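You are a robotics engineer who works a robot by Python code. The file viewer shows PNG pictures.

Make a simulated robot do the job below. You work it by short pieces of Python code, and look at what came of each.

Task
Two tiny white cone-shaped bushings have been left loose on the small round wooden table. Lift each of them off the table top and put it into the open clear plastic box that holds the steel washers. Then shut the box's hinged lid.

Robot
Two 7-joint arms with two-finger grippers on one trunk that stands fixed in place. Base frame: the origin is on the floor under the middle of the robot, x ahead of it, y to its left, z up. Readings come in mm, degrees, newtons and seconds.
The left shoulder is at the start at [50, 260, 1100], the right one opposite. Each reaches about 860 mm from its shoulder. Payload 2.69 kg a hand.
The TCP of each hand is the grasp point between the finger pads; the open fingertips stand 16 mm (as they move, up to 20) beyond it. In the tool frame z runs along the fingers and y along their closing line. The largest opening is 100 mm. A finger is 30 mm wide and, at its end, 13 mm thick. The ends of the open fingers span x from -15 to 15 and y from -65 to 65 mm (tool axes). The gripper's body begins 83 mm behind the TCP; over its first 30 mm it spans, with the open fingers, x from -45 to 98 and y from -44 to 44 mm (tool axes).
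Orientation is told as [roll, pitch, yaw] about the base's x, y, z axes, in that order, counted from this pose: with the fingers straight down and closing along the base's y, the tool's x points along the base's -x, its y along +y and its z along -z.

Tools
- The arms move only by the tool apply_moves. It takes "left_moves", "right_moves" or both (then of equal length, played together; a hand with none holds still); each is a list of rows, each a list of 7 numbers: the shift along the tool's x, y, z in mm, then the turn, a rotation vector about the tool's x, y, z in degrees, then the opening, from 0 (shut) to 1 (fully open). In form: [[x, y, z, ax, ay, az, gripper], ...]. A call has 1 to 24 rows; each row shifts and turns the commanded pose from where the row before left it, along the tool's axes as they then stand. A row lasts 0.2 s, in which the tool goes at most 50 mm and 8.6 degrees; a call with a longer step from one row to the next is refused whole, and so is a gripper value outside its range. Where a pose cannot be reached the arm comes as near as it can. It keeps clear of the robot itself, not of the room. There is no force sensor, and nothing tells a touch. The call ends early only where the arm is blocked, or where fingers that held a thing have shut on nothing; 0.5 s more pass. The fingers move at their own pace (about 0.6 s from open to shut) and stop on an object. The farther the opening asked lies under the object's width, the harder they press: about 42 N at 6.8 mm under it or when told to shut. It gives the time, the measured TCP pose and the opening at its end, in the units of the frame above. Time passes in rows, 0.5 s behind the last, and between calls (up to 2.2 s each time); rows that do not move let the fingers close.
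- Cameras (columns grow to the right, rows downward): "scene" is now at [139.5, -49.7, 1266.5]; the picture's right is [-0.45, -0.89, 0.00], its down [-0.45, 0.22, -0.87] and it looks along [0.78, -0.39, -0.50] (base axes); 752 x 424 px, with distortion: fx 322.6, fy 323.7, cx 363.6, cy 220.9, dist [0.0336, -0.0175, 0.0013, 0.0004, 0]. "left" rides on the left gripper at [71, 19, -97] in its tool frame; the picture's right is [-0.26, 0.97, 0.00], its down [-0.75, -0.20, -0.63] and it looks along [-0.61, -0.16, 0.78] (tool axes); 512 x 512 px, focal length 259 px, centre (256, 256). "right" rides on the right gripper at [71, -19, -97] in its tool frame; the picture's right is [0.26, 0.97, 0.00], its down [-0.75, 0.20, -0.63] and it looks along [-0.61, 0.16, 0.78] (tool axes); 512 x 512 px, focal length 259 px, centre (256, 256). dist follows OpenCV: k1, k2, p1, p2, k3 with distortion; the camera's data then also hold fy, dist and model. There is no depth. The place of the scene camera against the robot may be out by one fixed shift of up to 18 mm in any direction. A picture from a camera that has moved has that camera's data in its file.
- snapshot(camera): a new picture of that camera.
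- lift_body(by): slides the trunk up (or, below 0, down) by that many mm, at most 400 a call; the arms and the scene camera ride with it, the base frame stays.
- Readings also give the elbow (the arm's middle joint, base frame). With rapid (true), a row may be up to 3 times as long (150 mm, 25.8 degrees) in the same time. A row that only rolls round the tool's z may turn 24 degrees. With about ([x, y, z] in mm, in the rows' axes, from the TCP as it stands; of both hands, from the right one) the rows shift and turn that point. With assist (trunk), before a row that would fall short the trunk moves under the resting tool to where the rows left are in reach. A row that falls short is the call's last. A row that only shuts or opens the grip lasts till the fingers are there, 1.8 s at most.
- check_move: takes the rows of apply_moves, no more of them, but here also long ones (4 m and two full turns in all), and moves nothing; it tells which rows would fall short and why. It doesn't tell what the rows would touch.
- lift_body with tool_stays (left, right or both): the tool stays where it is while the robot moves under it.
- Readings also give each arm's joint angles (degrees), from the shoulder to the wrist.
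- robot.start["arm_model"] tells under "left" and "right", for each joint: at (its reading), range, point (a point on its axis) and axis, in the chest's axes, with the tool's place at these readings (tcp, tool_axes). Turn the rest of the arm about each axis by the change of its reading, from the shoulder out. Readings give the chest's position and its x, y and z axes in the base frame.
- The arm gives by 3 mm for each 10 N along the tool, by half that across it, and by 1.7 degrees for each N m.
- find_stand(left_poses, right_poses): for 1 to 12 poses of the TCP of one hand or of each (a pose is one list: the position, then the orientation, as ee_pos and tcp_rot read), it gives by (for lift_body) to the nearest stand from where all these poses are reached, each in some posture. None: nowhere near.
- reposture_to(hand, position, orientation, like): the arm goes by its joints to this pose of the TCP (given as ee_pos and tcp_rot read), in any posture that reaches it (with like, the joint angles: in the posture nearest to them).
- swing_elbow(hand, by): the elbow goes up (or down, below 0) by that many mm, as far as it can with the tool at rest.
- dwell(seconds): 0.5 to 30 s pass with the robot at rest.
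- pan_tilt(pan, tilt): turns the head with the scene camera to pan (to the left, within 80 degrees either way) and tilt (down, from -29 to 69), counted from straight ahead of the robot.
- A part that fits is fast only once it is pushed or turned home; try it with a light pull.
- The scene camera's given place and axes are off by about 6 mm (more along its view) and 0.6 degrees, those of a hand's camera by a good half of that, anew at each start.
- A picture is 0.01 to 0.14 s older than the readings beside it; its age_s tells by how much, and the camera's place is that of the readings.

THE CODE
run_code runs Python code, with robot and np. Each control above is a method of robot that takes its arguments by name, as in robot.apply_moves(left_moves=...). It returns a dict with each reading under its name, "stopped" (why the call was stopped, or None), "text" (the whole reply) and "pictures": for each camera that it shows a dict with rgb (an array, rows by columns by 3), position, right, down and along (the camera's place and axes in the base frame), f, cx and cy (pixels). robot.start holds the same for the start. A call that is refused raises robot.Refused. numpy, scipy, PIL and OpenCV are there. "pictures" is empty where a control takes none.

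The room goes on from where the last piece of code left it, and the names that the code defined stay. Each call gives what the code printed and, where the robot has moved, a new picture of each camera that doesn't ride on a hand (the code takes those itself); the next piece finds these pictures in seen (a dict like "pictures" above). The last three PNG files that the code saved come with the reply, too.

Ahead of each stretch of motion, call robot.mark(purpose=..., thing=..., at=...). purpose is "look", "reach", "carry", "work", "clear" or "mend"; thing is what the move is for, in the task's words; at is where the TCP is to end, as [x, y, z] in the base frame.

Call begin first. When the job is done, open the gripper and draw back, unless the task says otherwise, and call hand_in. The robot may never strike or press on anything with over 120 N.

Request:
begin()

```text
The code runs in /workdir/runs/start0.
time: 0.0
left_ee_pos: [445.0, -0.9, 1098.0]
left_tcp_rot: [-0.1, 0.0, 0.1]
left_gripper_width: 100.2
left_joint angles: [107.3, 9.1, -77.2, 82.7, -74.3, 107.0, -102.0]
left_elbow: [364.2, 289.6, 1203.0]
right_ee_pos: [297.6, -418.6, 1130.0]
right_tcp_rot: [-0.1, 0.0, 0.1]
right_gripper_width: 100.1
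right_joint angles: [13.7, 108.6, 20.3, 116.6, -56.4, 110.1, -146.0]
right_elbow: [42.4, -572.2, 1208.2]
trunk travel left (down, up): [-158.0, 164.0]
chest position: [1.0, 0.7, 1100.6]
chest axes: [[1.0, 0.0002, 0.0], [-0.0002, 1.0, 0.0], [0.0, 0.0, 1.0]]
head pan, tilt: [-26.6, 29.8]
at 0 s; pictures: scene
```

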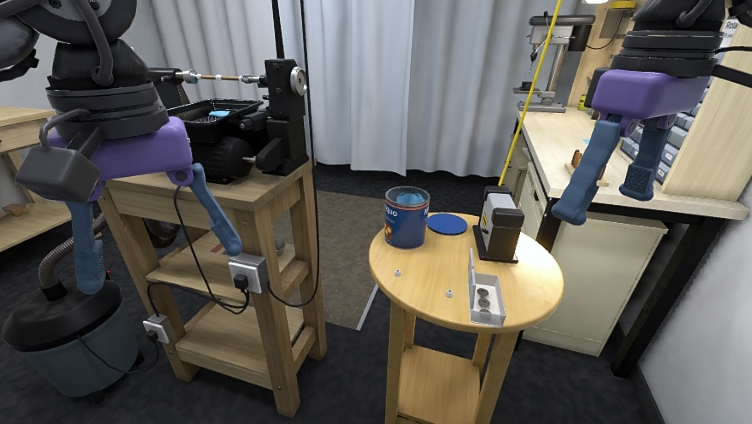

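```python
import numpy as np, cv2
from PIL import Image
print(robot.start.keys())
print(robot.start['arm_model'])
s=robot.snapshot(camera='scene')
p=s['pictures']['scene']
print({k:v for k,v in p.items() if k!='rgb'})
im=Image.fromarray(p['rgb']); 
im.crop((350,170,590,350)).resize((1440,1080),Image.BICUBIC).save('a.png')
for c in ['right','left']:
    s=robot.snapshot(camera=c)
    q=s['pictures'][c]
    print({k:v for k,v in q.items() if k!='rgb'})
    Image.fromarray(q['rgb']).resize((1024,1024),Image.BICUBIC).save(c+'.png')
    globals()['P0'+c]=q
S0=p
```

```text
dict_keys(['stopped', 'text', 'time', 'left_ee_pos', 'left_tcp_rot', 'left_gripper_width', 'left_joint angles', 'left_elbow', 'right_ee_pos', 'right_tcp_rot', 'right_gripper_width', 'right_joint angles', 'right_elbow', 'trunk travel left (down, up)', 'chest position', 'chest axes', 'head pan, tilt', 'pictures', 'arm_model'])
{'left': {'at': [107.34, 9.07, -77.17, 82.68, -74.26, 107.04, -102.03], 'range': [[-66.0, 170.0], [-23.0, 147.0], [-147.0, 147.0], [2.0, 144.0], [-164.0, 164.0], [-115.0, 115.0], [-172.0, 172.0]], 'point': [[50.0, 191.4, 0.0], [50.0, 260.0, 0.0], [143.3, 275.6, 29.1], [362.7, 292.8, 102.3], [401.6, 202.6, 137.5], [445.2, -0.8, 201.3], [445.1, -0.8, 146.3]], 'axis': [[0.0, -1.0, 0.0], [-0.2981, 0.0, 0.9545], [-0.9426, -0.1577, -0.2944], [0.3241, -0.2192, -0.9203], [-0.2, 0.9349, -0.2931], [0.9779, 0.2091, -0.0002], [0.0002, 0.0001, 1.0]], 'slides': [False, False, False, False, False, False, False], 'tcp': [445.1, -0.8, -3.7], 'tool_axes': [[-1.0, -0.0007, 0.0002], [-0.0007, 1.0, -0.0001], [-0.0002, -0.0001, -1.0]]}, 'right': {'at': [13.65, 108.61, 20.29, 116.64, -56.36, 110.12, -146.04], 'range': [[-66.0, 170.0], [-23.0, 147.0], [-147.0, 147.0], [2.0, 144.0], [-164.0, 164.0], [-115.0, 115.0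], [-172.0, 172.0]], 'point': [[50.0, -191.4, 0.0], [50.0, -260.0, 0.0], [42.5, -353.8, 30.7], [41.8, -570.5, 113.1], [127.7, -532.9, 158.8], [297.3, -418.9, 233.7], [297.3, -418.8, 178.7]], 'axis': [[0.0, -1.0, 0.0], [-0.9717, 0.0, -0.236], [-0.0753, -0.9477, 0.3101], [-0.5468, 0.2993, 0.7819], [0.7791, 0.5238, 0.3443], [-0.5581, 0.8298, 0.0006], [0.0, 0.0007, -1.0]], 'slides': [False, False, False, False, False, False, False], 'tcp': [297.3, -418.7, 28.7], 'tool_axes': [[-1.0, 0.0005, 0.0], [0.0005, 1.0, 0.0007], [0.0, 0.0007, -1.0]]}}
{'position': array([ 139.5,  -49.7, 1266.5]), 'right': array([-0.4474, -0.8943,  0.    ]), 'down': array([-0.445 ,  0.2226, -0.8674]), 'along': array([ 0.7757, -0.3881, -0.4976]), 'f': 322.6, 'cx': 363.6, 'cy': 220.9, 'fy': 323.7, 'dist': array([ 0.0336, -0.0175,  0.0013,  0.0004,  0.    ]), 'model': 'radial', 'age_s': 0.056}
{'position': array([ 226.7, -438.7, 1226.4]), 'right': array([-0.2566,  0.9666,  0.    ]), 'down': array([0.7508, 0.1992, 0.6298]), 'along': array([ 0.6087,  0.1616, -0.7768]), 'f': 258.9, 'cx': 256.0, 'cy': 256.0, 'age_s': 0.039}
{'position': array([ 374.1,   19.2, 1195.7]), 'right': array([0.2574, 0.9663, 0.001 ]), 'down': array([ 0.7507, -0.2007,  0.6295]), 'along': array([ 0.6085, -0.1613, -0.777 ]), 'f': 258.9, 'cx': 256.0, 'cy': 256.0, 'age_s': 0.025}
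at 0 s; pictures: a.png, right.png, left.png
```

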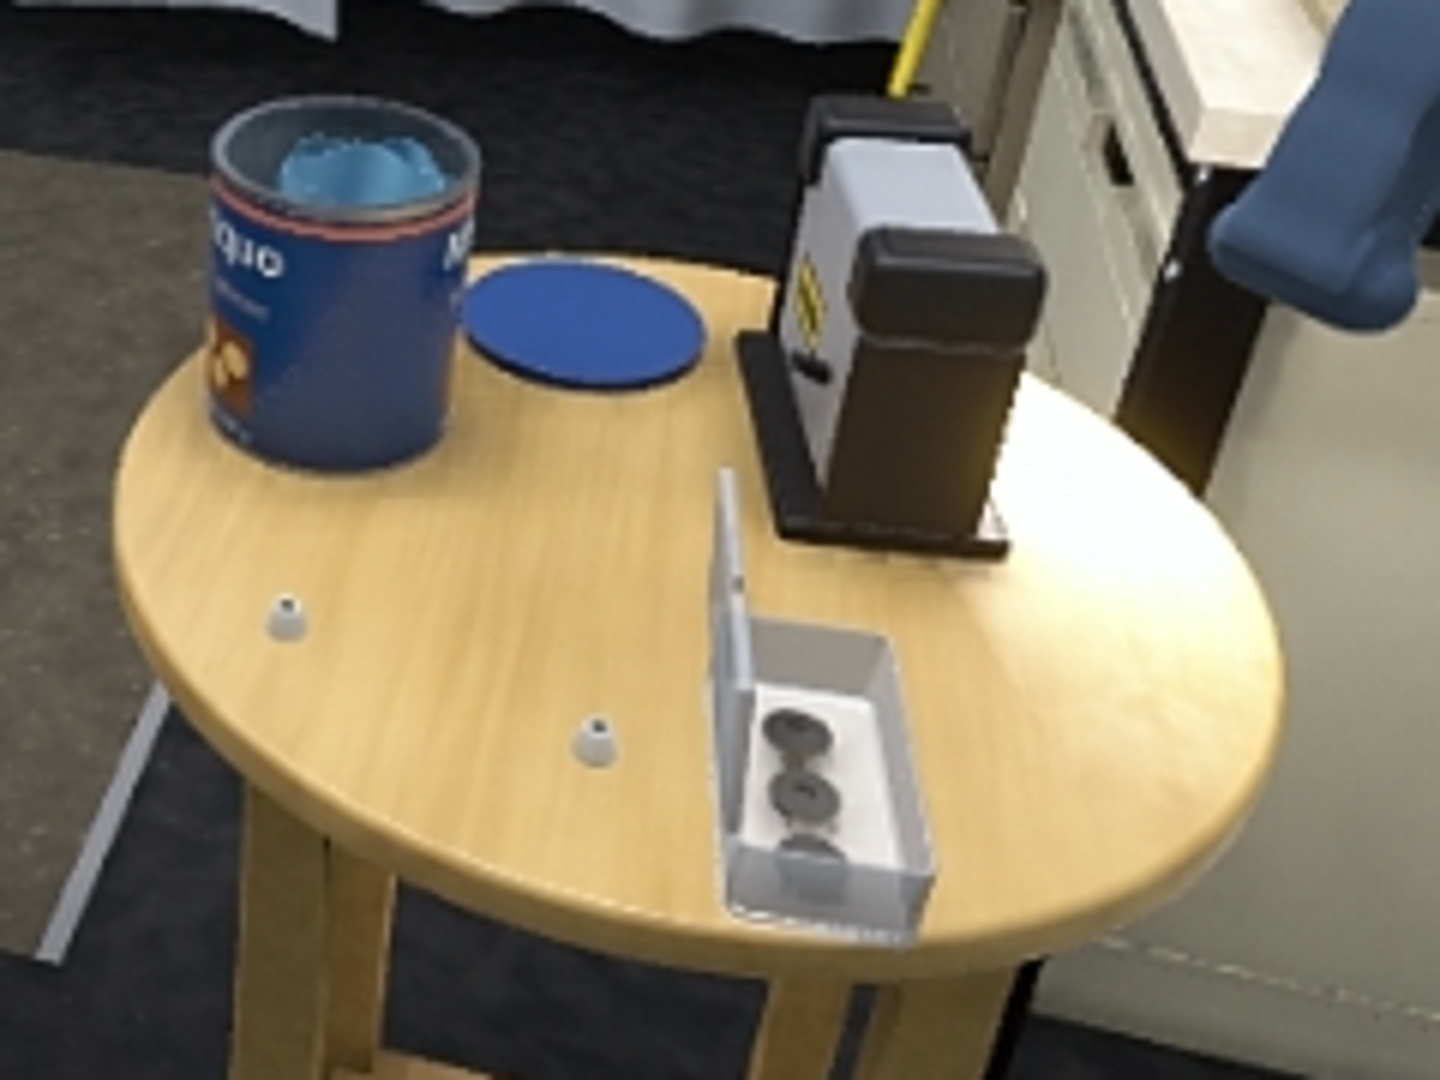

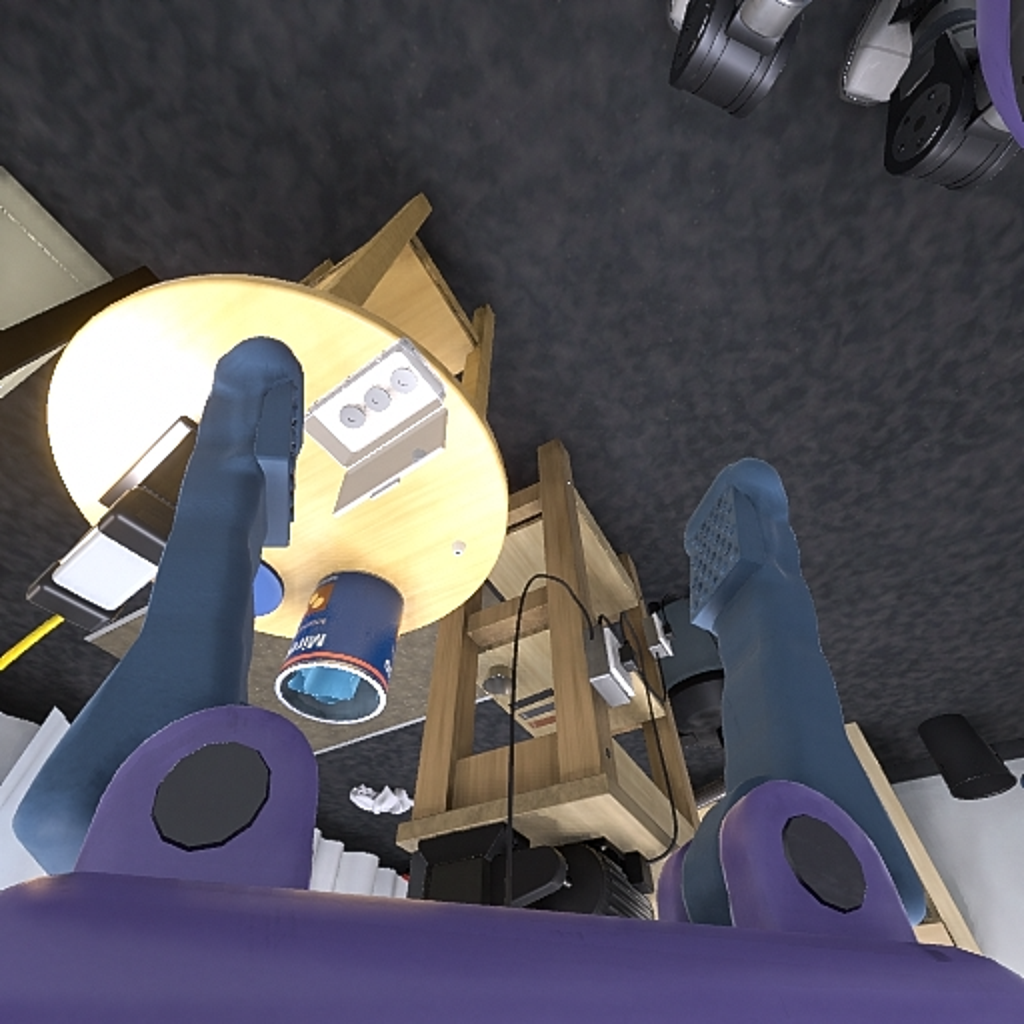

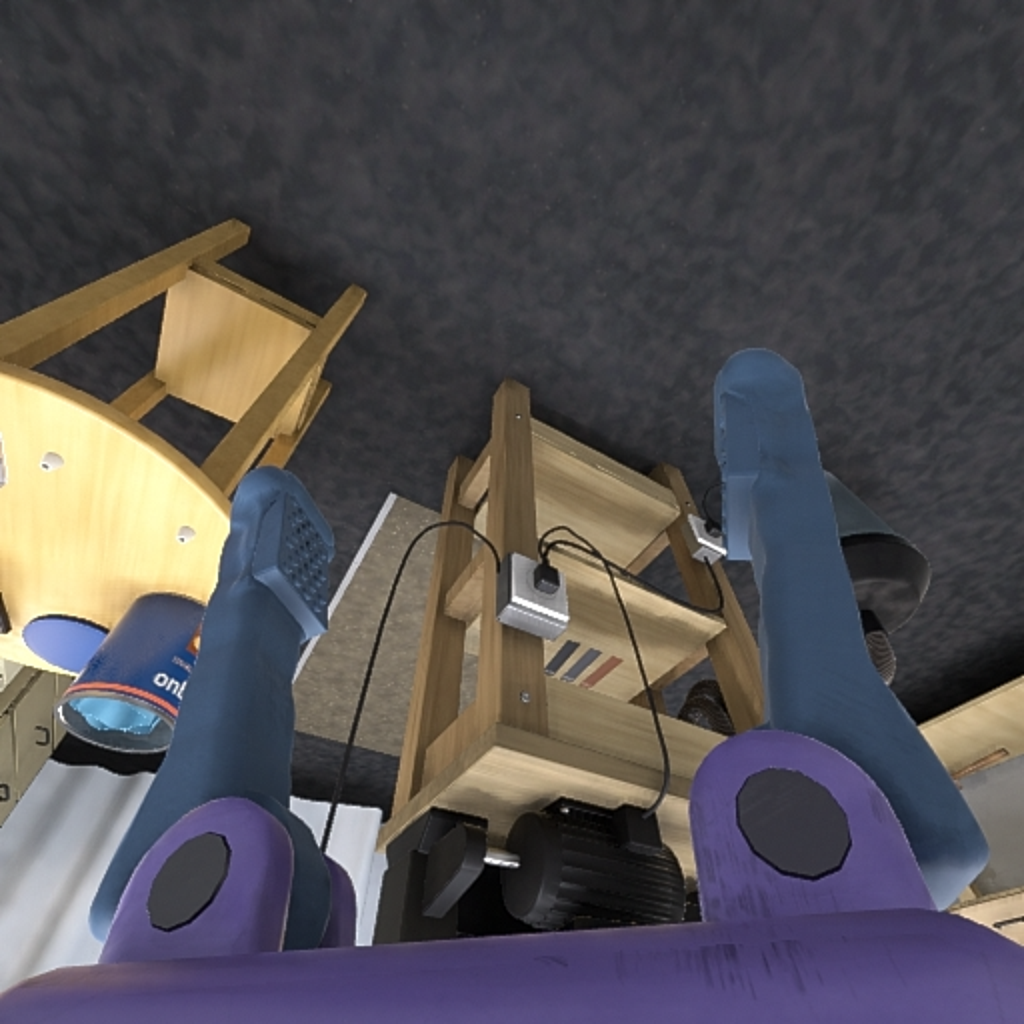

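```python
def ray(p,u,v):
    if 'dist' in p:
        K=np.array([[p['f'],0,p['cx']],[0,p['fy'],p['cy']],[0,0,1]])
        x,y=cv2.undistortPoints(np.array([[[u,v]]],float),K,np.array(p['dist']))[0,0]
    else:
        x,y=(u-p['cx'])/p['f'],(v-p['cy'])/p['f']
    d=p['right']*x+p['down']*y+p['along']
    return np.array(p['position'],float),d/np.linalg.norm(d)
def proj(p,X):
    X=np.array(X,float)-p['position']
    c=np.array([X@p['right'],X@p['down'],X@p['along']])
    if 'dist' in p:
        K=np.array([[p['f'],0,p['cx']],[0,p['fy'],p['cy']],[0,0,1]])
        return cv2.projectPoints(c.reshape(1,3),np.zeros(3),np.zeros(3),K,np.array(p['dist']))[0].ravel()
    return np.array([p['cx']+p['f']*c[0]/c[2],p['cy']+p['f']*c[1]/c[2]])
def tri(obs):
    A=np.zeros((3,3));b=np.zeros(3);rs=[]
    for p,u,v in obs:
        o,d=ray(p,u,v);M=np.eye(3)-np.outer(d,d);A+=M;b+=M@o;rs.append((o,M))
    X=np.linalg.solve(A,b)
    return X,[round(float(np.linalg.norm(M@(X-o))),1) for o,M in rs]
def onz(p,u,v,z):
    o,d=ray(p,u,v);return o+d*(z-o[2])/d[2]
from PIL import ImageDraw
def zoom(p,box,name,k=None,step=10,pts=None):
    x0,y0,x1,y1=box
    k=k or int(1200/max(x1-x0,y1-y0))
    im=Image.fromarray(p['rgb']).crop(box).resize(((x1-x0)*k,(y1-y0)*k),Image.BICUBIC)
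    d=ImageDraw.Draw(im)
    for x in range((x0//step+1)*step,x1,step):
        X=(x-x0+.5)*k; d.line([(X,0),(X,8)],fill='red'); d.text((X+2,8),str(x),fill='red')
    for y in range((y0//step+1)*step,y1,step):
        Y=(y-y0+.5)*k; d.line([(0,Y),(8,Y)],fill='red'); d.text((10,Y-4),str(y),fill='red')
    if pts is not None:
        for X in pts:
            u,v=proj(p,X); U=(u-x0+.5)*k;V=(v-y0+.5)*k
            d.line([(U-5,V),(U+5,V)],fill='magenta');d.line([(U,V-5),(U,V+5)],fill='magenta')
    im.save(name); print(name,box,k)
zoom(S0,(380,235,520,335),'a.png',k=10)
zoom(P0right,(135,155,255,295),'b.png',k=8)
zoom(P0left,(0,200,120,300),'c.png',k=10)
```

```text
a.png (380, 235, 520, 335) 10
b.png (135, 155, 255, 295) 8
c.png (0, 200, 120, 300) 10
at 0 s; pictures: a.png, b.png, c.png
```

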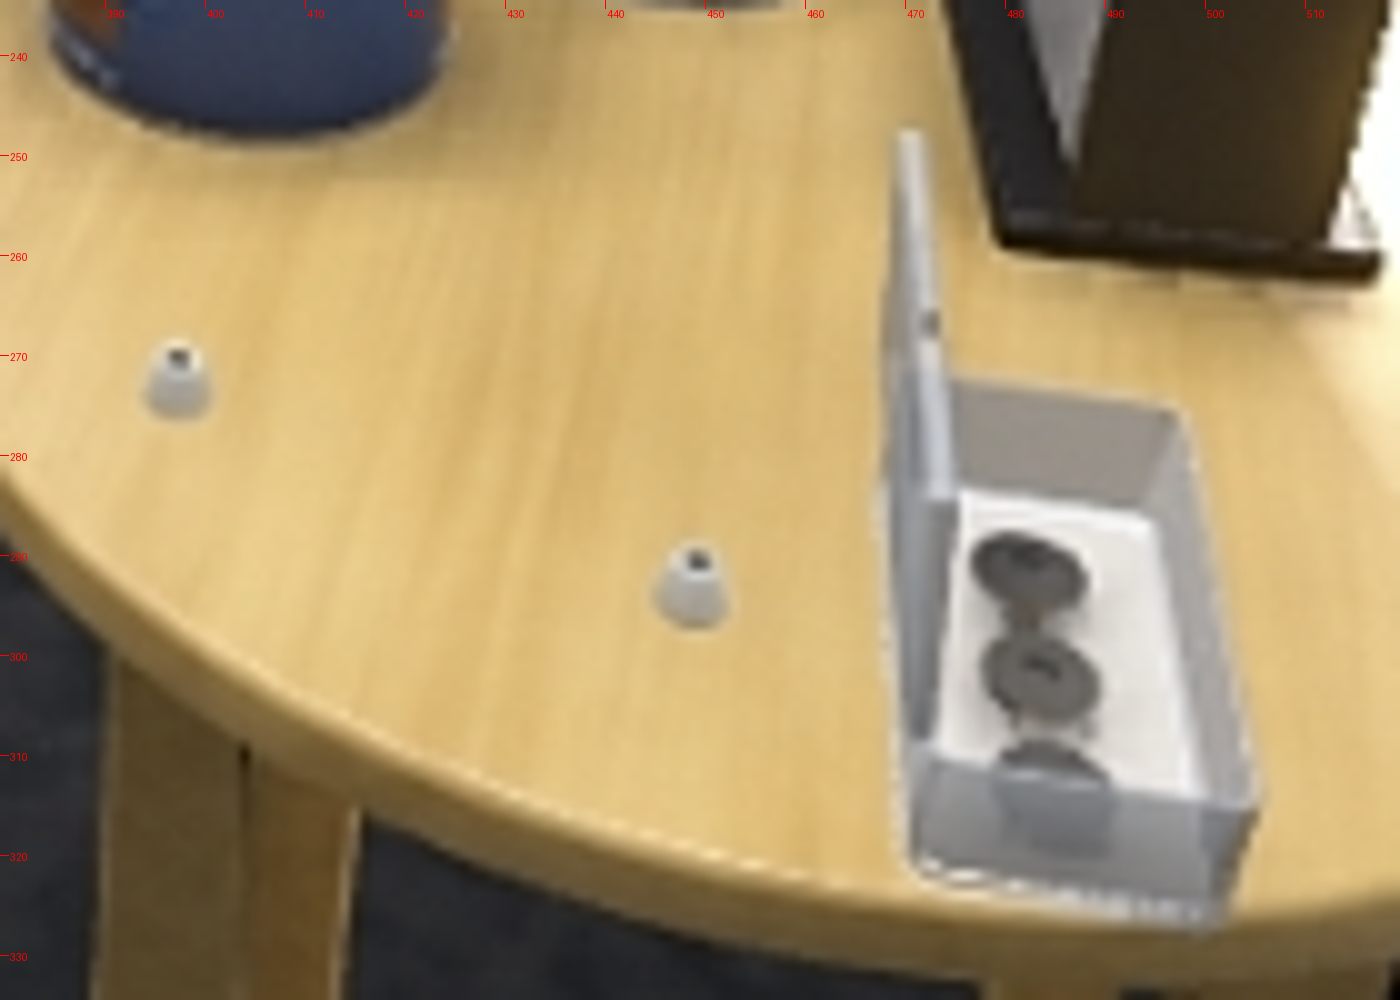

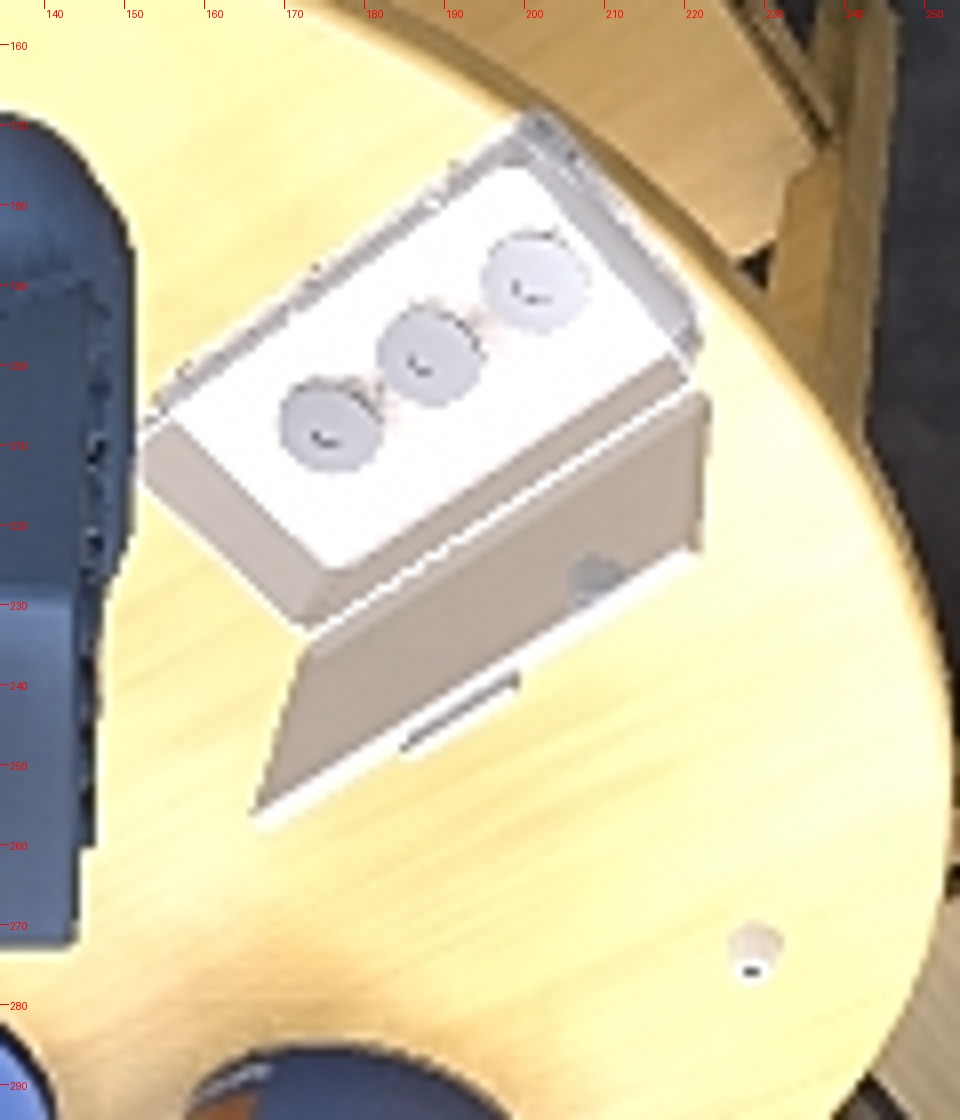

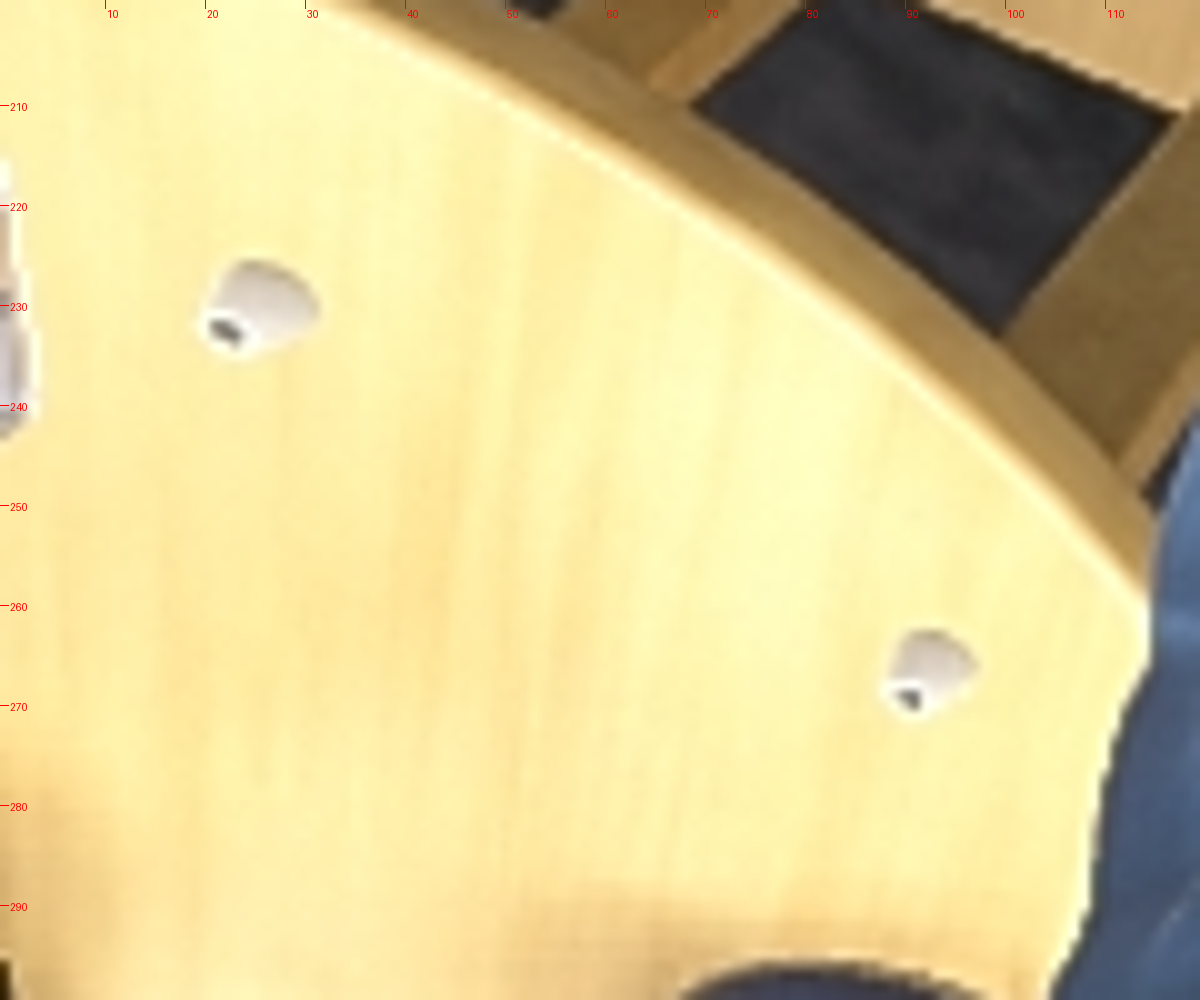

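```python
def zs(x,y): return (380+x/10-.5,235+y/10-.5)
def zr(x,y): return (135+x/8-.5,155+y/8-.5)
def zl(x,y): return (0+x/10-.5,200+y/10-.5)
oA=[(S0,*zs(179,357)),(P0right,*zr(751,971)),(P0left,*zl(909,698))]
oB=[(S0,*zs(698,560)),(P0left,*zl(225,330))]
print('A',tri(oA),tri(oA[1:]),tri(oA[:2]),tri(oA[::2]))
print('B',tri(oB), tri(oB+[(P0right,*zr(592,600))]))
for n,a,b in [('lid far top',(910,132),(254,823)),('lid near top',(943,492),(700,555)),('front far',(1183,407),(138,475)),('front near',(1255,803),(515,148)),('hinge near',(915,750),(697,385)),('w1',(1028,570),(331,424)),('w2',(1040,677),(431,354))]:
    print(n,tri([(S0,*zs(*a)),(P0right,*zr(*b))]))
```

```text
A (array([ 631.29530002, -392.19939018,  799.98286869]), [9.1, 3.6, 6.3]) (array([ 627.98515938, -395.90745165,  804.33228182]), [0.5, 0.5]) (array([ 648.2200029 , -393.89055973,  782.99095624]), [0.5, 0.5]) (array([ 611.43377527, -370.19638277,  822.59293797]), [4.6, 4.6])
B (array([ 508.74043147, -428.9594696 ,  822.84555289]), [4.0, 4.0]) (array([ 521.28932473, -453.32759123,  800.62196646]), [9.2, 6.1, 3.9])
lid far top (array([ 556.72226463, -519.54534959,  863.90717393]), [0.9, 0.9])
lid near top (array([ 456.61684399, -434.31171341,  871.80251189]), [1.8, 1.8])
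front far (array([ 506.46040841, -561.82058415,  810.09732613]), [0.4, 0.4])
front near (array([ 413.55394042, -487.56706505,  806.8947871 ]), [4.5, 4.5])
hinge near (array([ 456.28537702, -441.99514602,  804.41475833]), [2.2, 2.2])
w1 (array([ 505.82586761, -526.69284333,  775.32311296]), [2.7, 2.7])
w2 (array([ 480.32376092, -504.88197537,  775.52947065]), [2.4, 2.4])
at 0 s; pictures: none, as the robot has not moved
```

```python
from scipy.spatial.transform import Rotation as Rot, Slerp
from scipy.optimize import least_squares
np.set_printoptions(precision=1,suppress=True)
print('B',onz(P0left,*zl(225,330),804), tri([(P0left,*zl(225,330)),(P0right,*zr(592,600))]))
for n,b,z in [('lid far top',(254,823),880),('lid near top',(700,555),880),('front far',(138,475),820),('front near',(515,148),820),('hinge near',(697,385),820),('hinge far',(305,638),820),('w1',(331,424),794),('w2',(431,354),794),('w3',(535,282),794)]:
    print(n,onz(P0right,*zr(*b),z))
print('can top',tri([(P0right,332/2,692/2),(P0left,120/2,722/2)]),tri([(P0right,332/2,692/2),(P0left,120/2,722/2),(S0,350+345/6,170+158/6)]))
print('can bottom near',onz(P0right,352/2,572/2,790))
for n,u,v in [('dev base',478,259),('dev base',517,262),('dev base',473,226)]:
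    print(n,onz(S0,u,v,775))
R0=np.diag([-1.,1,-1])
def Rm(rpy): return Rot.from_euler('xyz',rpy,degrees=True).as_matrix()@R0
def rpy(R): return Rot.from_matrix(R@R0.T).as_euler('xyz',degrees=True)
def row(p0,R_0,p1,R_1,g):
    return list(map(float,R_0.T@(np.array(p1)-p0)))+list(map(float,Rot.from_matrix(R_0.T@R_1).as_rotvec(degrees=True)))+[float(g)]
cur=dict(p=np.array(robot.start['right_ee_pos'],float),R=Rm(robot.start['right_tcp_rot']),g=1.0)
for yaw in [-130,-40,50]:
    ps=[(628,-396,920),(628,-396,812),(628,-396,930),(470,-500,930),(470,-500,815),(470,-500,930),(515,-455,930),(515,-455,812)]
    rows=[];p,R=cur['p'],cur['R']
    for q in ps:
        rows.append(row(p,R,q,Rm([0,0,yaw]),.4));p,R=np.array(q,float),Rm([0,0,yaw])
    print(yaw,robot.check_move(right_moves=rows)['text'])
```

```text
B [ 518.4 -457.6  804. ] (array([ 517.9, -457. ,  804.1]), [0.5, 0.5])
lid far top [ 540.9 -515.9  880. ]
lid near top [ 449.2 -434.7  880. ]
front far [ 499.3 -558.9  820. ]
front near [ 403.  -486.7  820. ]
hinge near [ 445.4 -442.2  820. ]
hinge far [ 534.4 -520.2  820. ]
w1 [ 491.3 -523.2  794. ]
w2 [ 467.3 -502.4  794. ]
w3 [ 443.7 -481.7  794. ]
can top (array([ 754.3, -496.6,  919.3]), [0.2, 0.2]) (array([ 757.8, -493.5,  914.7]), [4.2, 6.2, 9.8])
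can bottom near [ 707.2 -509.4  790. ]
dev base [ 603.7 -605.7  775. ]
dev base [ 551.7 -683.3  775. ]
dev base [ 733.5 -710.1  775. ]
-130 right hand would fall short: row 2, 3 (row 2: joint 1, 2 at its end (1 is at the shoulder); short by 109.0 mm and 0.0 degrees; another posture of the arm reaches the last pose; with assist the robot looks for a place from which the rows are in reach)
-40 right hand would fall short: row 2, 3 (row 2: joint 1, 2 at its end (1 is at the shoulder); short by 109.0 mm and 0.0 degrees; another posture of the arm reaches the last pose; with assist the robot looks for a place from which the rows are in reach)
50 right hand would fall short: row 1, 2, 3, 4, 5, 6, 7, 8 (row 1: joint 1, 7 at its end (1 is at the shoulder); short by 198.0 mm and 26.0 degrees; another posture of the arm reaches the last pose; with assist the robot looks for a place from which the rows are in reach)
at 0 s; pictures: scene
```

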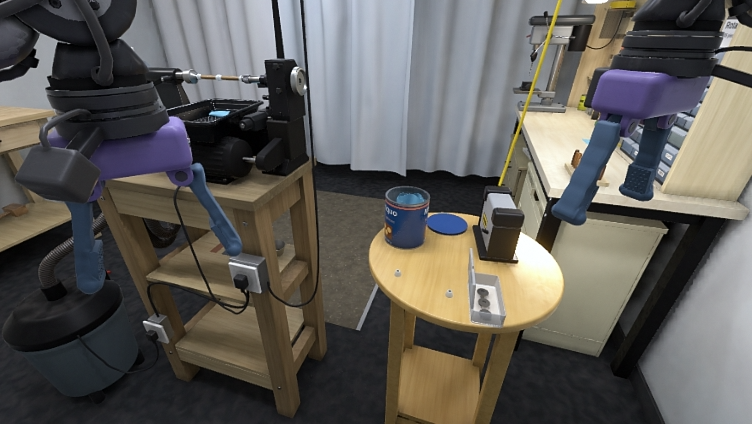

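```python
AM=robot.start['arm_model']['right']
CH=np.array(robot.start['chest position'])
def fk(q,ch=None):
    ch=CH if ch is None else ch
    R=np.eye(3);t=np.zeros(3);pts=[]
    for i in range(7):
        a=np.array(AM['axis'][i]);a/=np.linalg.norm(a);P=np.array(AM['point'][i])
        pts.append(R@P+t+ch)
        Ri=Rot.from_rotvec(a*np.radians(q[i]-AM['at'][i])).as_matrix()
        t=t+R@(P-Ri@P);R=R@Ri
    return R@np.array(AM['tcp'])+t+ch,R@np.array(AM['tool_axes']).T,pts
lo,hi=np.array(AM['range']).T
def ik(p,R,q0,ez=None):
    def f(q):
        P,Q,pts=fk(q)
        r=[P-p,Rot.from_matrix(Q.T@R).as_rotvec(degrees=True)*3,(q-q0)*0.003]
        if ez is not None:r.append([(pts[3][2]-ez)*.1])
        return np.concatenate(r)
    s=least_squares(f,np.clip(q0,lo+.1,hi-.1),bounds=(lo,hi))
    return s.x,np.linalg.norm(s.fun[:6]),fk(s.x)[2][3]
q0=np.array(AM['at'])
print(fk(q0)[0])
for p in [(560,-430,1000),(628,-396,950),(628,-396,812),(518,-457,950),(518,-457,812),(470,-500,930),(470,-500,812)]:
    for ez in [1040,1100]:
        print(p,ez,ik(np.array(p),Rm([0,0,-131]),np.array([80,50,-70,60,-70,100,-30.]),ez), ik(np.array(p),Rm([0,0,-131]),np.array([80,50,70,60,-70,100,-30.]),ez))
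```

```text
[ 298.3 -418.  1129.3]
(560, -430, 1000) 1040 (array([  80.1,   49.7,  -53.6,   73. , -105.8,  115. ,  -31.3]), np.float64(0.6238509402686596), array([ 275.4, -500.6, 1073.5])) (array([  80.1,   49.7,  -53.6,   73. , -105.8,  115. ,  -31.3]), np.float64(0.6248018345282927), array([ 275.3, -500.6, 1073.5]))
(560, -430, 1000) 1100 (array([ 87.8,  52.3, -67.2,  72.8, -97.8, 109.6, -30.1]), np.float64(0.00010133761640078521), array([ 267.5, -509.1, 1100. ])) (array([ 87.8,  52.3, -67.2,  72.8, -97.9, 109.7, -30.1]), np.float64(0.0002988430513406965), array([ 267.5, -509.1, 1099.9]))
(628, -396, 950) 1040 (array([  74.7,   32.5,  -40.8,   54.8, -126.7,  113.2,  -40.2]), np.float64(0.0007841552393500541), array([ 330.1, -425.7, 1040.1])) (array([  74.7,   32.5,  -40.7,   54.8, -126.7,  113.2,  -40.2]), np.float64(0.00027875256188921767), array([ 330.1, -425.6, 1040. ]))
(628, -396, 950) 1100 (array([ 88.8,  39.6, -75.8,  54.8, -98.6, 100.4, -34.7]), np.float64(0.00013716748499286303), array([ 317.6, -454.7, 1100. ])) (array([ 88.8,  39.6, -75.8,  54.8, -98.6, 100.5, -34.7]), np.float64(0.0003272277431336196), array([ 317.6, -454.7, 1099.9]))
(628, -396, 812) 1040 (array([  76.1,   38.9,  -77.4,   53.3, -100.9,   86.6,  -35.5]), np.float64(9.967610220350382e-05), array([ 313. , -451.5, 1040. ])) (array([  76. ,   38.9,  -77.3,   53.3, -100.9,   86.6,  -35.5]), np.float64(0.0003508025779170748), array([ 313. , -451.5, 1039.9]))
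(628, -396, 812) 1100 (array([  91.4,   38. , -111.7,   53.3,  -76.3,   74.1,  -35.8]), np.float64(0.00020994029862400518), array([ 322.6, -447.7, 1100. ])) (array([  91.4,   38. , -111.7,   53.3,  -76.3,   74.1,  -35.8]), np.float64(0.0006930153185927152), array([ 322.6, -447.7, 1099.9]))
(518, -457, 950) 1040 (array([  66.9,   58.1,  -46. ,   84. , -105.5,  112. ,  -30.8]), np.float64(0.00014607949595595032), array([ 228.1, -531.7, 1040. ])) (array([  66.9,   58.1,  -46. ,   84. , -105.6,  112. ,  -30.8]), np.float64(0.00027029255102102107), array([ 228.2, -531.7, 1040. ]))
(518, -457, 950) 1100 (array([ 88.4,  63.7, -78.4,  84. , -91.8, 100. , -28.9]), np.float64(0.00015032367840106027), array([ 215. , -546.3, 1100. ])) (array([ 88.4,  63.7, -78.4,  84. , -91.8, 100. , -28.9]), np.float64(0.00032501400678941293), array([ 215. , -546.3, 1099.9]))
(518, -457, 812) 1040 (array([  67. ,   62.4,  -71.7,   82.8, -100.1,   86.5,  -29.9]), np.float64(0.0002125907829454055), array([ 209.9, -542.8, 1040. ])) (array([  67. ,   62.3,  -71.6,   82.8, -100.1,   86.5,  -29.9]), np.float64(0.0003398135977227479), array([ 209.9, -542.8, 1039.9]))
(518, -457, 812) 1100 (array([  91.8,   62.5, -107. ,   82.8,  -87.2,   74.8,  -29.1]), np.float64(0.0002303562096696365), array([ 220.5, -543.1, 1100. ])) (array([  91.8,   62.5, -107. ,   82.8,  -87.2,   74.8,  -29.1]), np.float64(0.00040795214908855877), array([ 220.5, -543.1, 1099.9]))
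(470, -500, 930) 1040 (array([  56.5,   68.6,  -40.1,   90.9, -102. ,  108. ,  -33.7]), np.float64(0.00028167564767418837), array([ 170. , -561.7, 1040. ])) (array([  56.5,   68.5,  -40.1,   90.9, -102. ,  108. ,  -33.7]), np.float64(0.0003010183874454929), array([ 170. , -561.7, 1040. ]))
(470, -500, 930) 1100 (array([ 88.3,  74.3, -82. ,  90.9, -90.4,  96.3, -32.4]), np.float64(0.0001911187546515563), array([ 159.4, -571.6, 1100. ])) (array([ 88.2,  74.3, -81.9,  90.9, -90.4,  96.3, -32.4]), np.float64(0.0003549230421387961), array([ 159.4, -571.6, 1099.9]))
(470, -500, 812) 1040 (array([  55.7,   71.4,  -60.5,   89.4, -100.3,   86.5,  -33.5]), np.float64(0.0003320746252738174), array([ 157.1, -566.4, 1040. ])) (array([  55.7,   71.4,  -60.5,   89.4, -100.4,   86.5,  -33.5]), np.float64(0.00040854632316295145), array([ 157.1, -566.4, 1039.9]))
(470, -500, 812) 1100 (array([  92.7,   72.6, -107.7,   89.4,  -89. ,   74.9,  -32.5]), np.float64(0.0002733364566012569), array([ 167.9, -568.5, 1100. ])) (array([  92.6,   72.6, -107.6,   89.4,  -89. ,   74.9,  -32.5]), np.float64(0.00046148573157657024), array([ 167.9, -568.5, 1099.9]))
at 0 s; pictures: none, as the robot has not moved
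```

```python
YAW=-131
q1,e,el=ik(np.array([626,-397,925]),Rm([0,0,YAW]),np.array([88,40,-80,55,-95,98,-35.]),1100)
print(q1,e,el)
for t in np.linspace(0,1,11):
    P,Q,pts=fk(q0+(q1-q0)*t);print(P,rpy(Q),pts[3])
```

```text
[ 89.3  41.  -82.4  56.3 -94.4  95.7 -33.9] 2.3930525689785288e-05 [ 313.2 -460.7 1100. ]
[ 298.3 -418.  1129.3] [ 0.  0. -0.] [  42.8 -569.8 1213.7]
[ 322.5 -450.3 1111.2] [  8.4  -0.  -18.2] [  43.6 -581.5 1174. ]
[ 349.6 -475.1 1083.7] [ 14.7   4.7 -34.5] [  54.5 -588.  1135.7]
[ 380.6 -489.2 1049.7] [ 17.1  12.  -48.9] [  74.7 -589.  1101.5]
[ 415.1 -491.  1013.1] [ 15.3  19.3 -62.3] [ 102.9 -584.6 1073.5]
[ 451.8 -481.2  977.7] [  9.7  24.3 -75.7] [ 137.2 -575.  1053.8]
[ 489.  -463.   947.2] [  2.1  25.3 -89. ] [ 175.1 -560.3 1043.6]
[ 525.2 -440.7  924.2] [  -4.5   22.1 -101.1] [ 214.1 -541.1 1043.5]
[ 559.9 -419.5  911. ] [  -7.8   15.5 -111.5] [ 251.7 -517.7 1053.4]
[ 593.3 -404.   910.1] [  -6.4    7.4 -121. ] [ 285.4 -490.7 1072.7]
[ 626. -397.  925.] [  -0.   -0. -131.] [ 313.2 -460.7 1100. ]
at 0 s; pictures: none, as the robot has not moved
```

```python
q1,e,el=ik(np.array([624,-396,970]),Rm([0,0,YAW]),np.array([88,40,-80,55,-95,98,-35.]),1105)
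print(q1,e,el)
robot.mark(purpose='reach',thing='white cone-shaped bushing (far one)',at=[628,-396,812])
r=robot.reposture_to(hand='right',position=[624,-396,970],orientation=[0,0,YAW],like=list(map(float,q1)))
print(r['text'])
def snap(c='right'): return robot.snapshot(camera=c)['pictures'][c]
P1=snap()
Image.fromarray(P1['rgb']).resize((1024,1024),Image.BICUBIC).save('a.png')
```

```text
[ 89.7  39.8 -73.6  55.6 -99.5 103.2 -34.4] 4.365659734635778e-05 [ 316.8 -455.7 1105. ]
time: 3.3
left_ee_pos: [445.1, -1.0, 1097.8]
left_tcp_rot: [-0.1, 0.0, 0.1]
left_gripper_width: 100.2
left_joint angles: [107.1, 9.2, -77.3, 83.0, -74.5, 106.8, -101.9]
left_elbow: [364.6, 294.9, 1203.4]
right_ee_pos: [624.7, -396.6, 970.7]
right_tcp_rot: [0.2, 0.0, -130.9]
right_gripper_width: 100.1
right_joint angles: [88.9, 39.5, -72.2, 55.5, -100.8, 103.4, -34.6]
right_elbow: [316.3, -451.9, 1106.8]
trunk travel left (down, up): [-158.0, 164.0]
chest position: [0.8, -0.2, 1103.1]
chest axes: [[1.0, 0.0001, 0.0], [-0.0001, 1.0, 0.0], [0.0, 0.0, 1.0]]
head pan, tilt: [-26.6, 29.8]
at 3 s; pictures: scene, a.png
```

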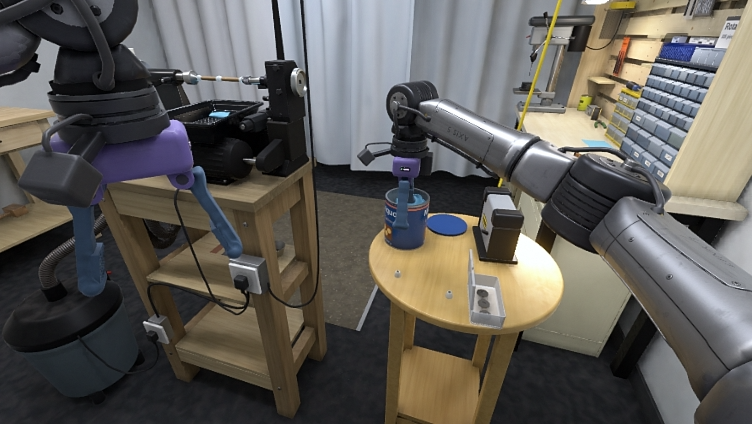

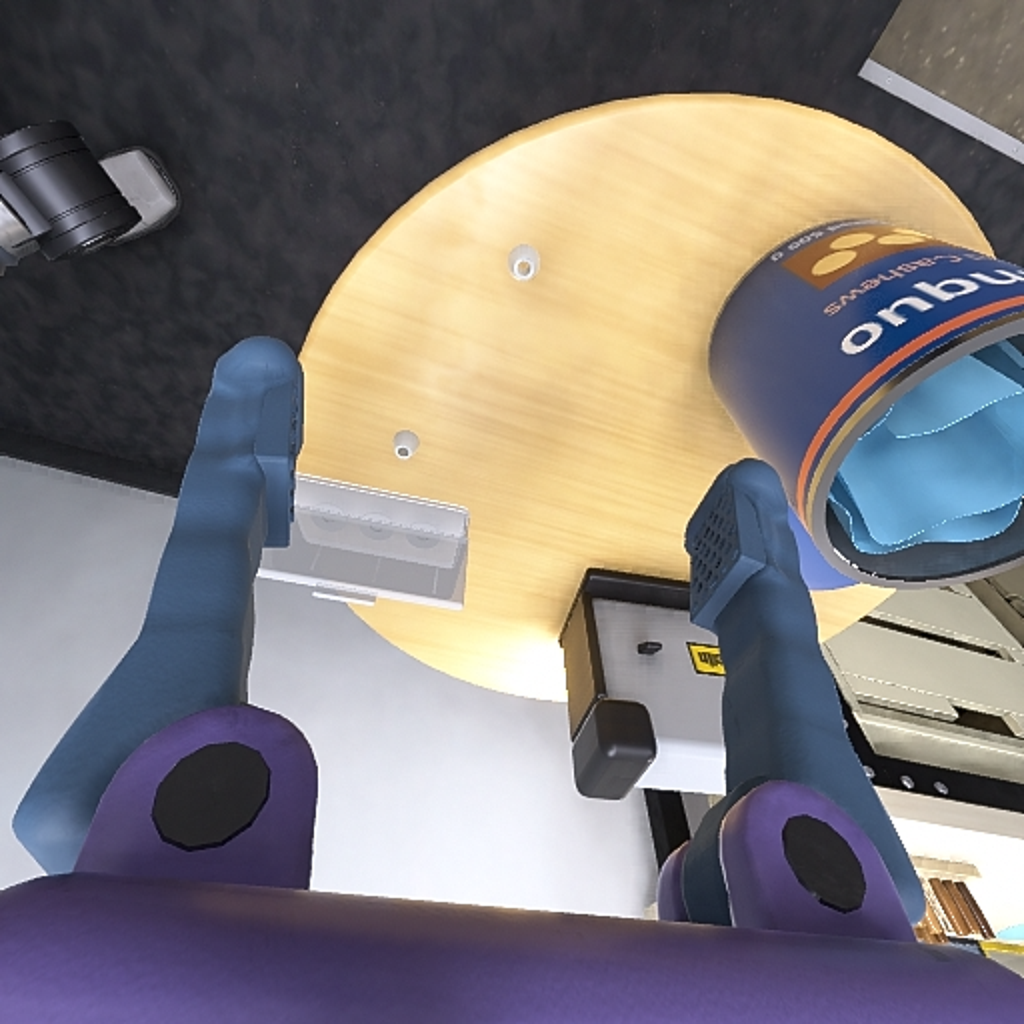

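```python
zoom(P1,(242,112,282,152),'a.png',k=20,step=5)
zoom(P1,(120,205,250,315),'b.png',k=10)
print({k:v for k,v in P1.items() if k!='rgb'})
```

```text
a.png (242, 112, 282, 152) 20
b.png (120, 205, 250, 315) 10
{'position': array([ 657.6, -330.3, 1067.8]), 'right': array([ 0.9, -0.4,  0. ]), 'down': array([-0.3, -0.7,  0.6]), 'along': array([-0.3, -0.6, -0.8]), 'f': 258.9, 'cx': 256.0, 'cy': 256.0, 'age_s': 0.045}
at 3 s; pictures: a.png, b.png
```

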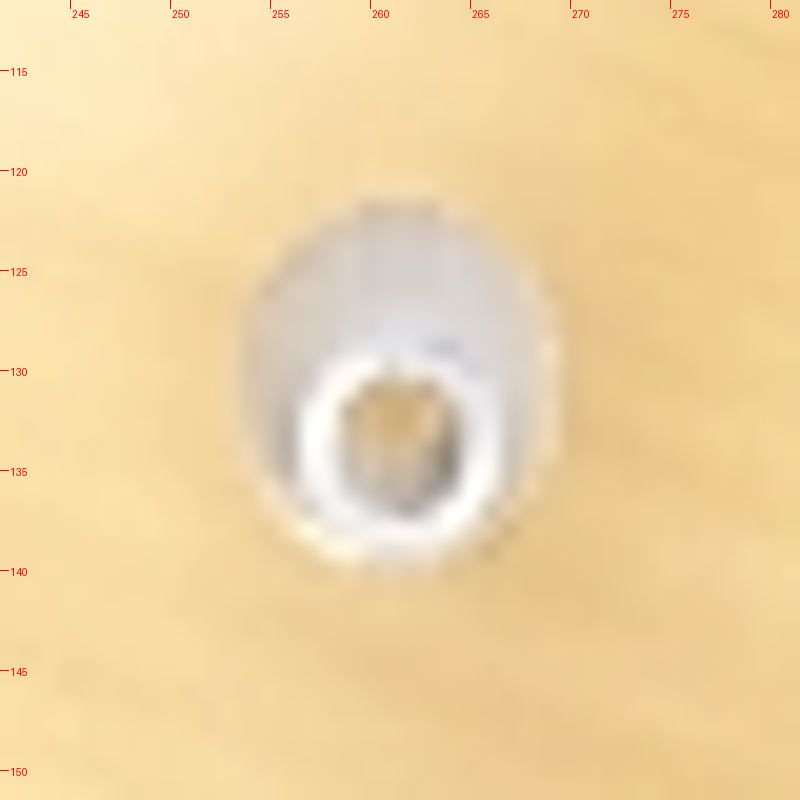

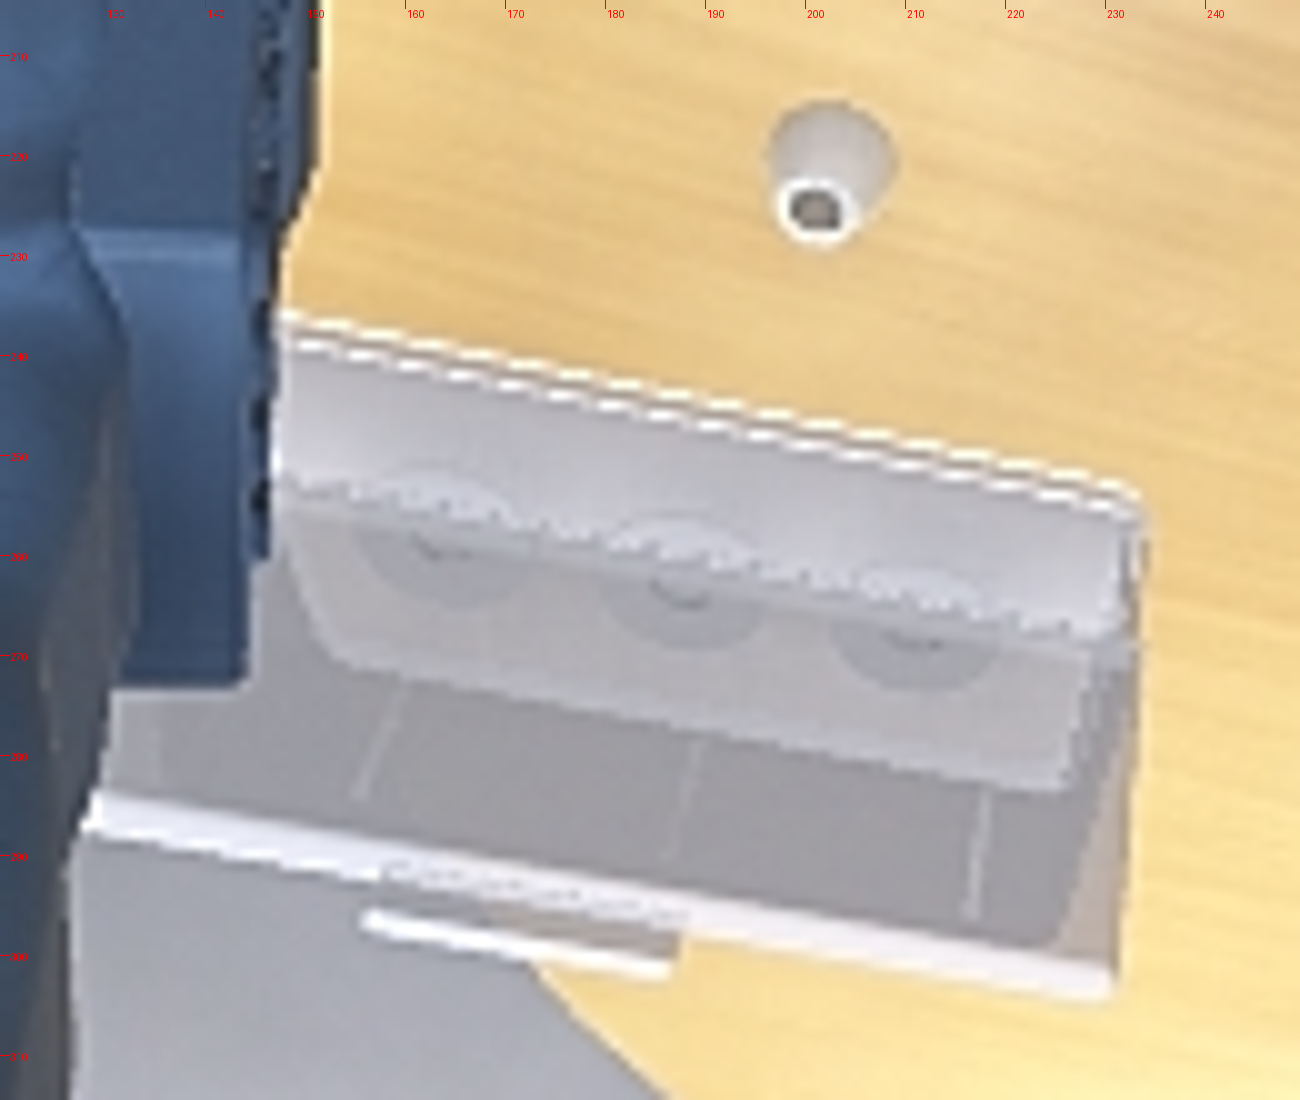

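```python
def Z(x0,y0,k): return lambda x,y:(x0+x/k-.5,y0+y/k-.5)
za=Z(242,112,20);zb=Z(120,205,10)
oA1=(P1,*za(400,447));oB1=(P1,*zb(816,210))
print('A',tri([oA[1],oA1]),tri([oA[1],oA[2],oA1]))
print('B',tri([oB[1],oB1]),tri([(P0right,*zr(592,600)),oB1]))
print('A base',tri([(P0right,*zr(755,945)),(P1,*za(400,378))]))
print('B base',tri([(P0right,*zr(596,578)),(P1,*zb(832,163))]))
for n,a,b in [('lid far top',(1113,985),(254,823)),('tab far',(668,968),(405,755)),('tab near',(362,918),(522,690)),('hinge far',(1128,645),(305,640)),('w1',(915,630),(331,424)),('w2',(685,585),(431,354)),('w3',(445,540),(535,282))]:
    print(n,tri([(P1,*zb(*a)),(P0right,*zr(*b))]))
print('dia',np.linalg.norm(onz(P1,*za(232,378),790)-onz(P1,*za(562,378),790)),np.linalg.norm(onz(P1,*za(298,447),804)-onz(P1,*za(503,447),804)))
print(onz(P1,*zb(280,312),790),onz(P1,*zb(1140,487),790))
```

```text
A (array([ 634.4, -394.1,  797.6]), [1.3, 1.3]) (array([ 631.6, -395.2,  801.2]), [0.4, 3.9, 4.1])
B (array([ 521.1, -457.4,  800.2]), [3.8, 3.8]) (array([ 522.4, -456.6,  796.2]), [0.7, 0.7])
A base (array([ 634.8, -393.8,  786.3]), [1.3, 1.3])
B base (array([ 522.8, -456.8,  785.6]), [0.9, 0.9])
lid far top (array([ 538.7, -514.8,  881.7]), [0.8, 0.8])
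tab far (array([ 504.5, -483.8,  890.5]), [0.9, 0.9])
tab near (array([ 481.9, -463. ,  891.1]), [0.5, 0.5])
hinge far (array([ 533.8, -518.9,  820.4]), [1.3, 1.3])
w1 (array([ 493.1, -523.8,  791. ]), [0.0, 0.0])
w2 (array([ 468.7, -502.5,  791.2]), [0.3, 0.3])
w3 (array([ 444.4, -481.2,  792. ]), [0.8, 0.8])
dia 16.363532138432397 9.728545248325787
[ 448.  -441.3  790. ] [ 534.1 -515.7  790. ]
at 3 s; pictures: none, as the robot has not moved
```

```python
S1=seen['scene'] if 'scene' in seen else snap('scene')
cur=dict(p=np.array([624.,-396,970]),R=Rm([0,0,YAW]),g=1.0)
def plan(wps,start=None):
    # wps: (pos, R, grip, n rows)
    s=start or cur;p,R,g=s['p'],s['R'],s['g'];rows=[]
    for p1,R1,g1,n in wps:
        p1=np.array(p1,float);sl=Slerp([0,1],Rot.from_matrix([R,R1]));pa,Ra=p,R
        for i in range(1,n+1):
            t=i/n;pb=p+(p1-p)*t;Rb=sl(t).as_matrix()
            rows.append(row(pa,Ra,pb,Rb,g+(g1-g)*t));pa,Ra=pb,Rb
        p,R,g=p1,R1,g1
    return rows,dict(p=p,R=R,g=g)
def go(wps):
    global cur,last
    rows,end=plan(wps)
    r=robot.apply_moves(right_moves=rows);cur=end;last=r
    print('stopped',r['stopped'],'t',r['time'],'cmd',end['p'],rpy(end['R']),'meas',r['right_ee_pos'],r['right_tcp_rot'],'w',r['right_gripper_width'],r['right_joint angles'])
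    return r
Rv=Rm([0,0,YAW])
go([([629,-395,885],Rv,.5,2),([632,-394.5,845],Rv,.34,2)])
P2=snap();r2=last
Image.fromarray(P2['rgb']).resize((1024,1024),Image.BICUBIC).save('a.png')
zoom(P2,(180,150,340,310),'b.png',k=8)
S2=snap('scene')
zoom(S2,(330,130,530,330),'c.png',k=6)
```

```text
stopped None t 4.5 cmd [ 632.  -394.5  845. ] [   0.    0. -131.] meas [634.3, -392.6, 844.7] [-0.1, -0.2, -130.8] w 34.0 [77.8, 37.7, -74.3, 52.4, -102.7, 90.7, -35.7]
b.png (180, 150, 340, 310) 8
c.png (330, 130, 530, 330) 6
at 4 s; pictures: scene, a.png, b.png, c.png
```

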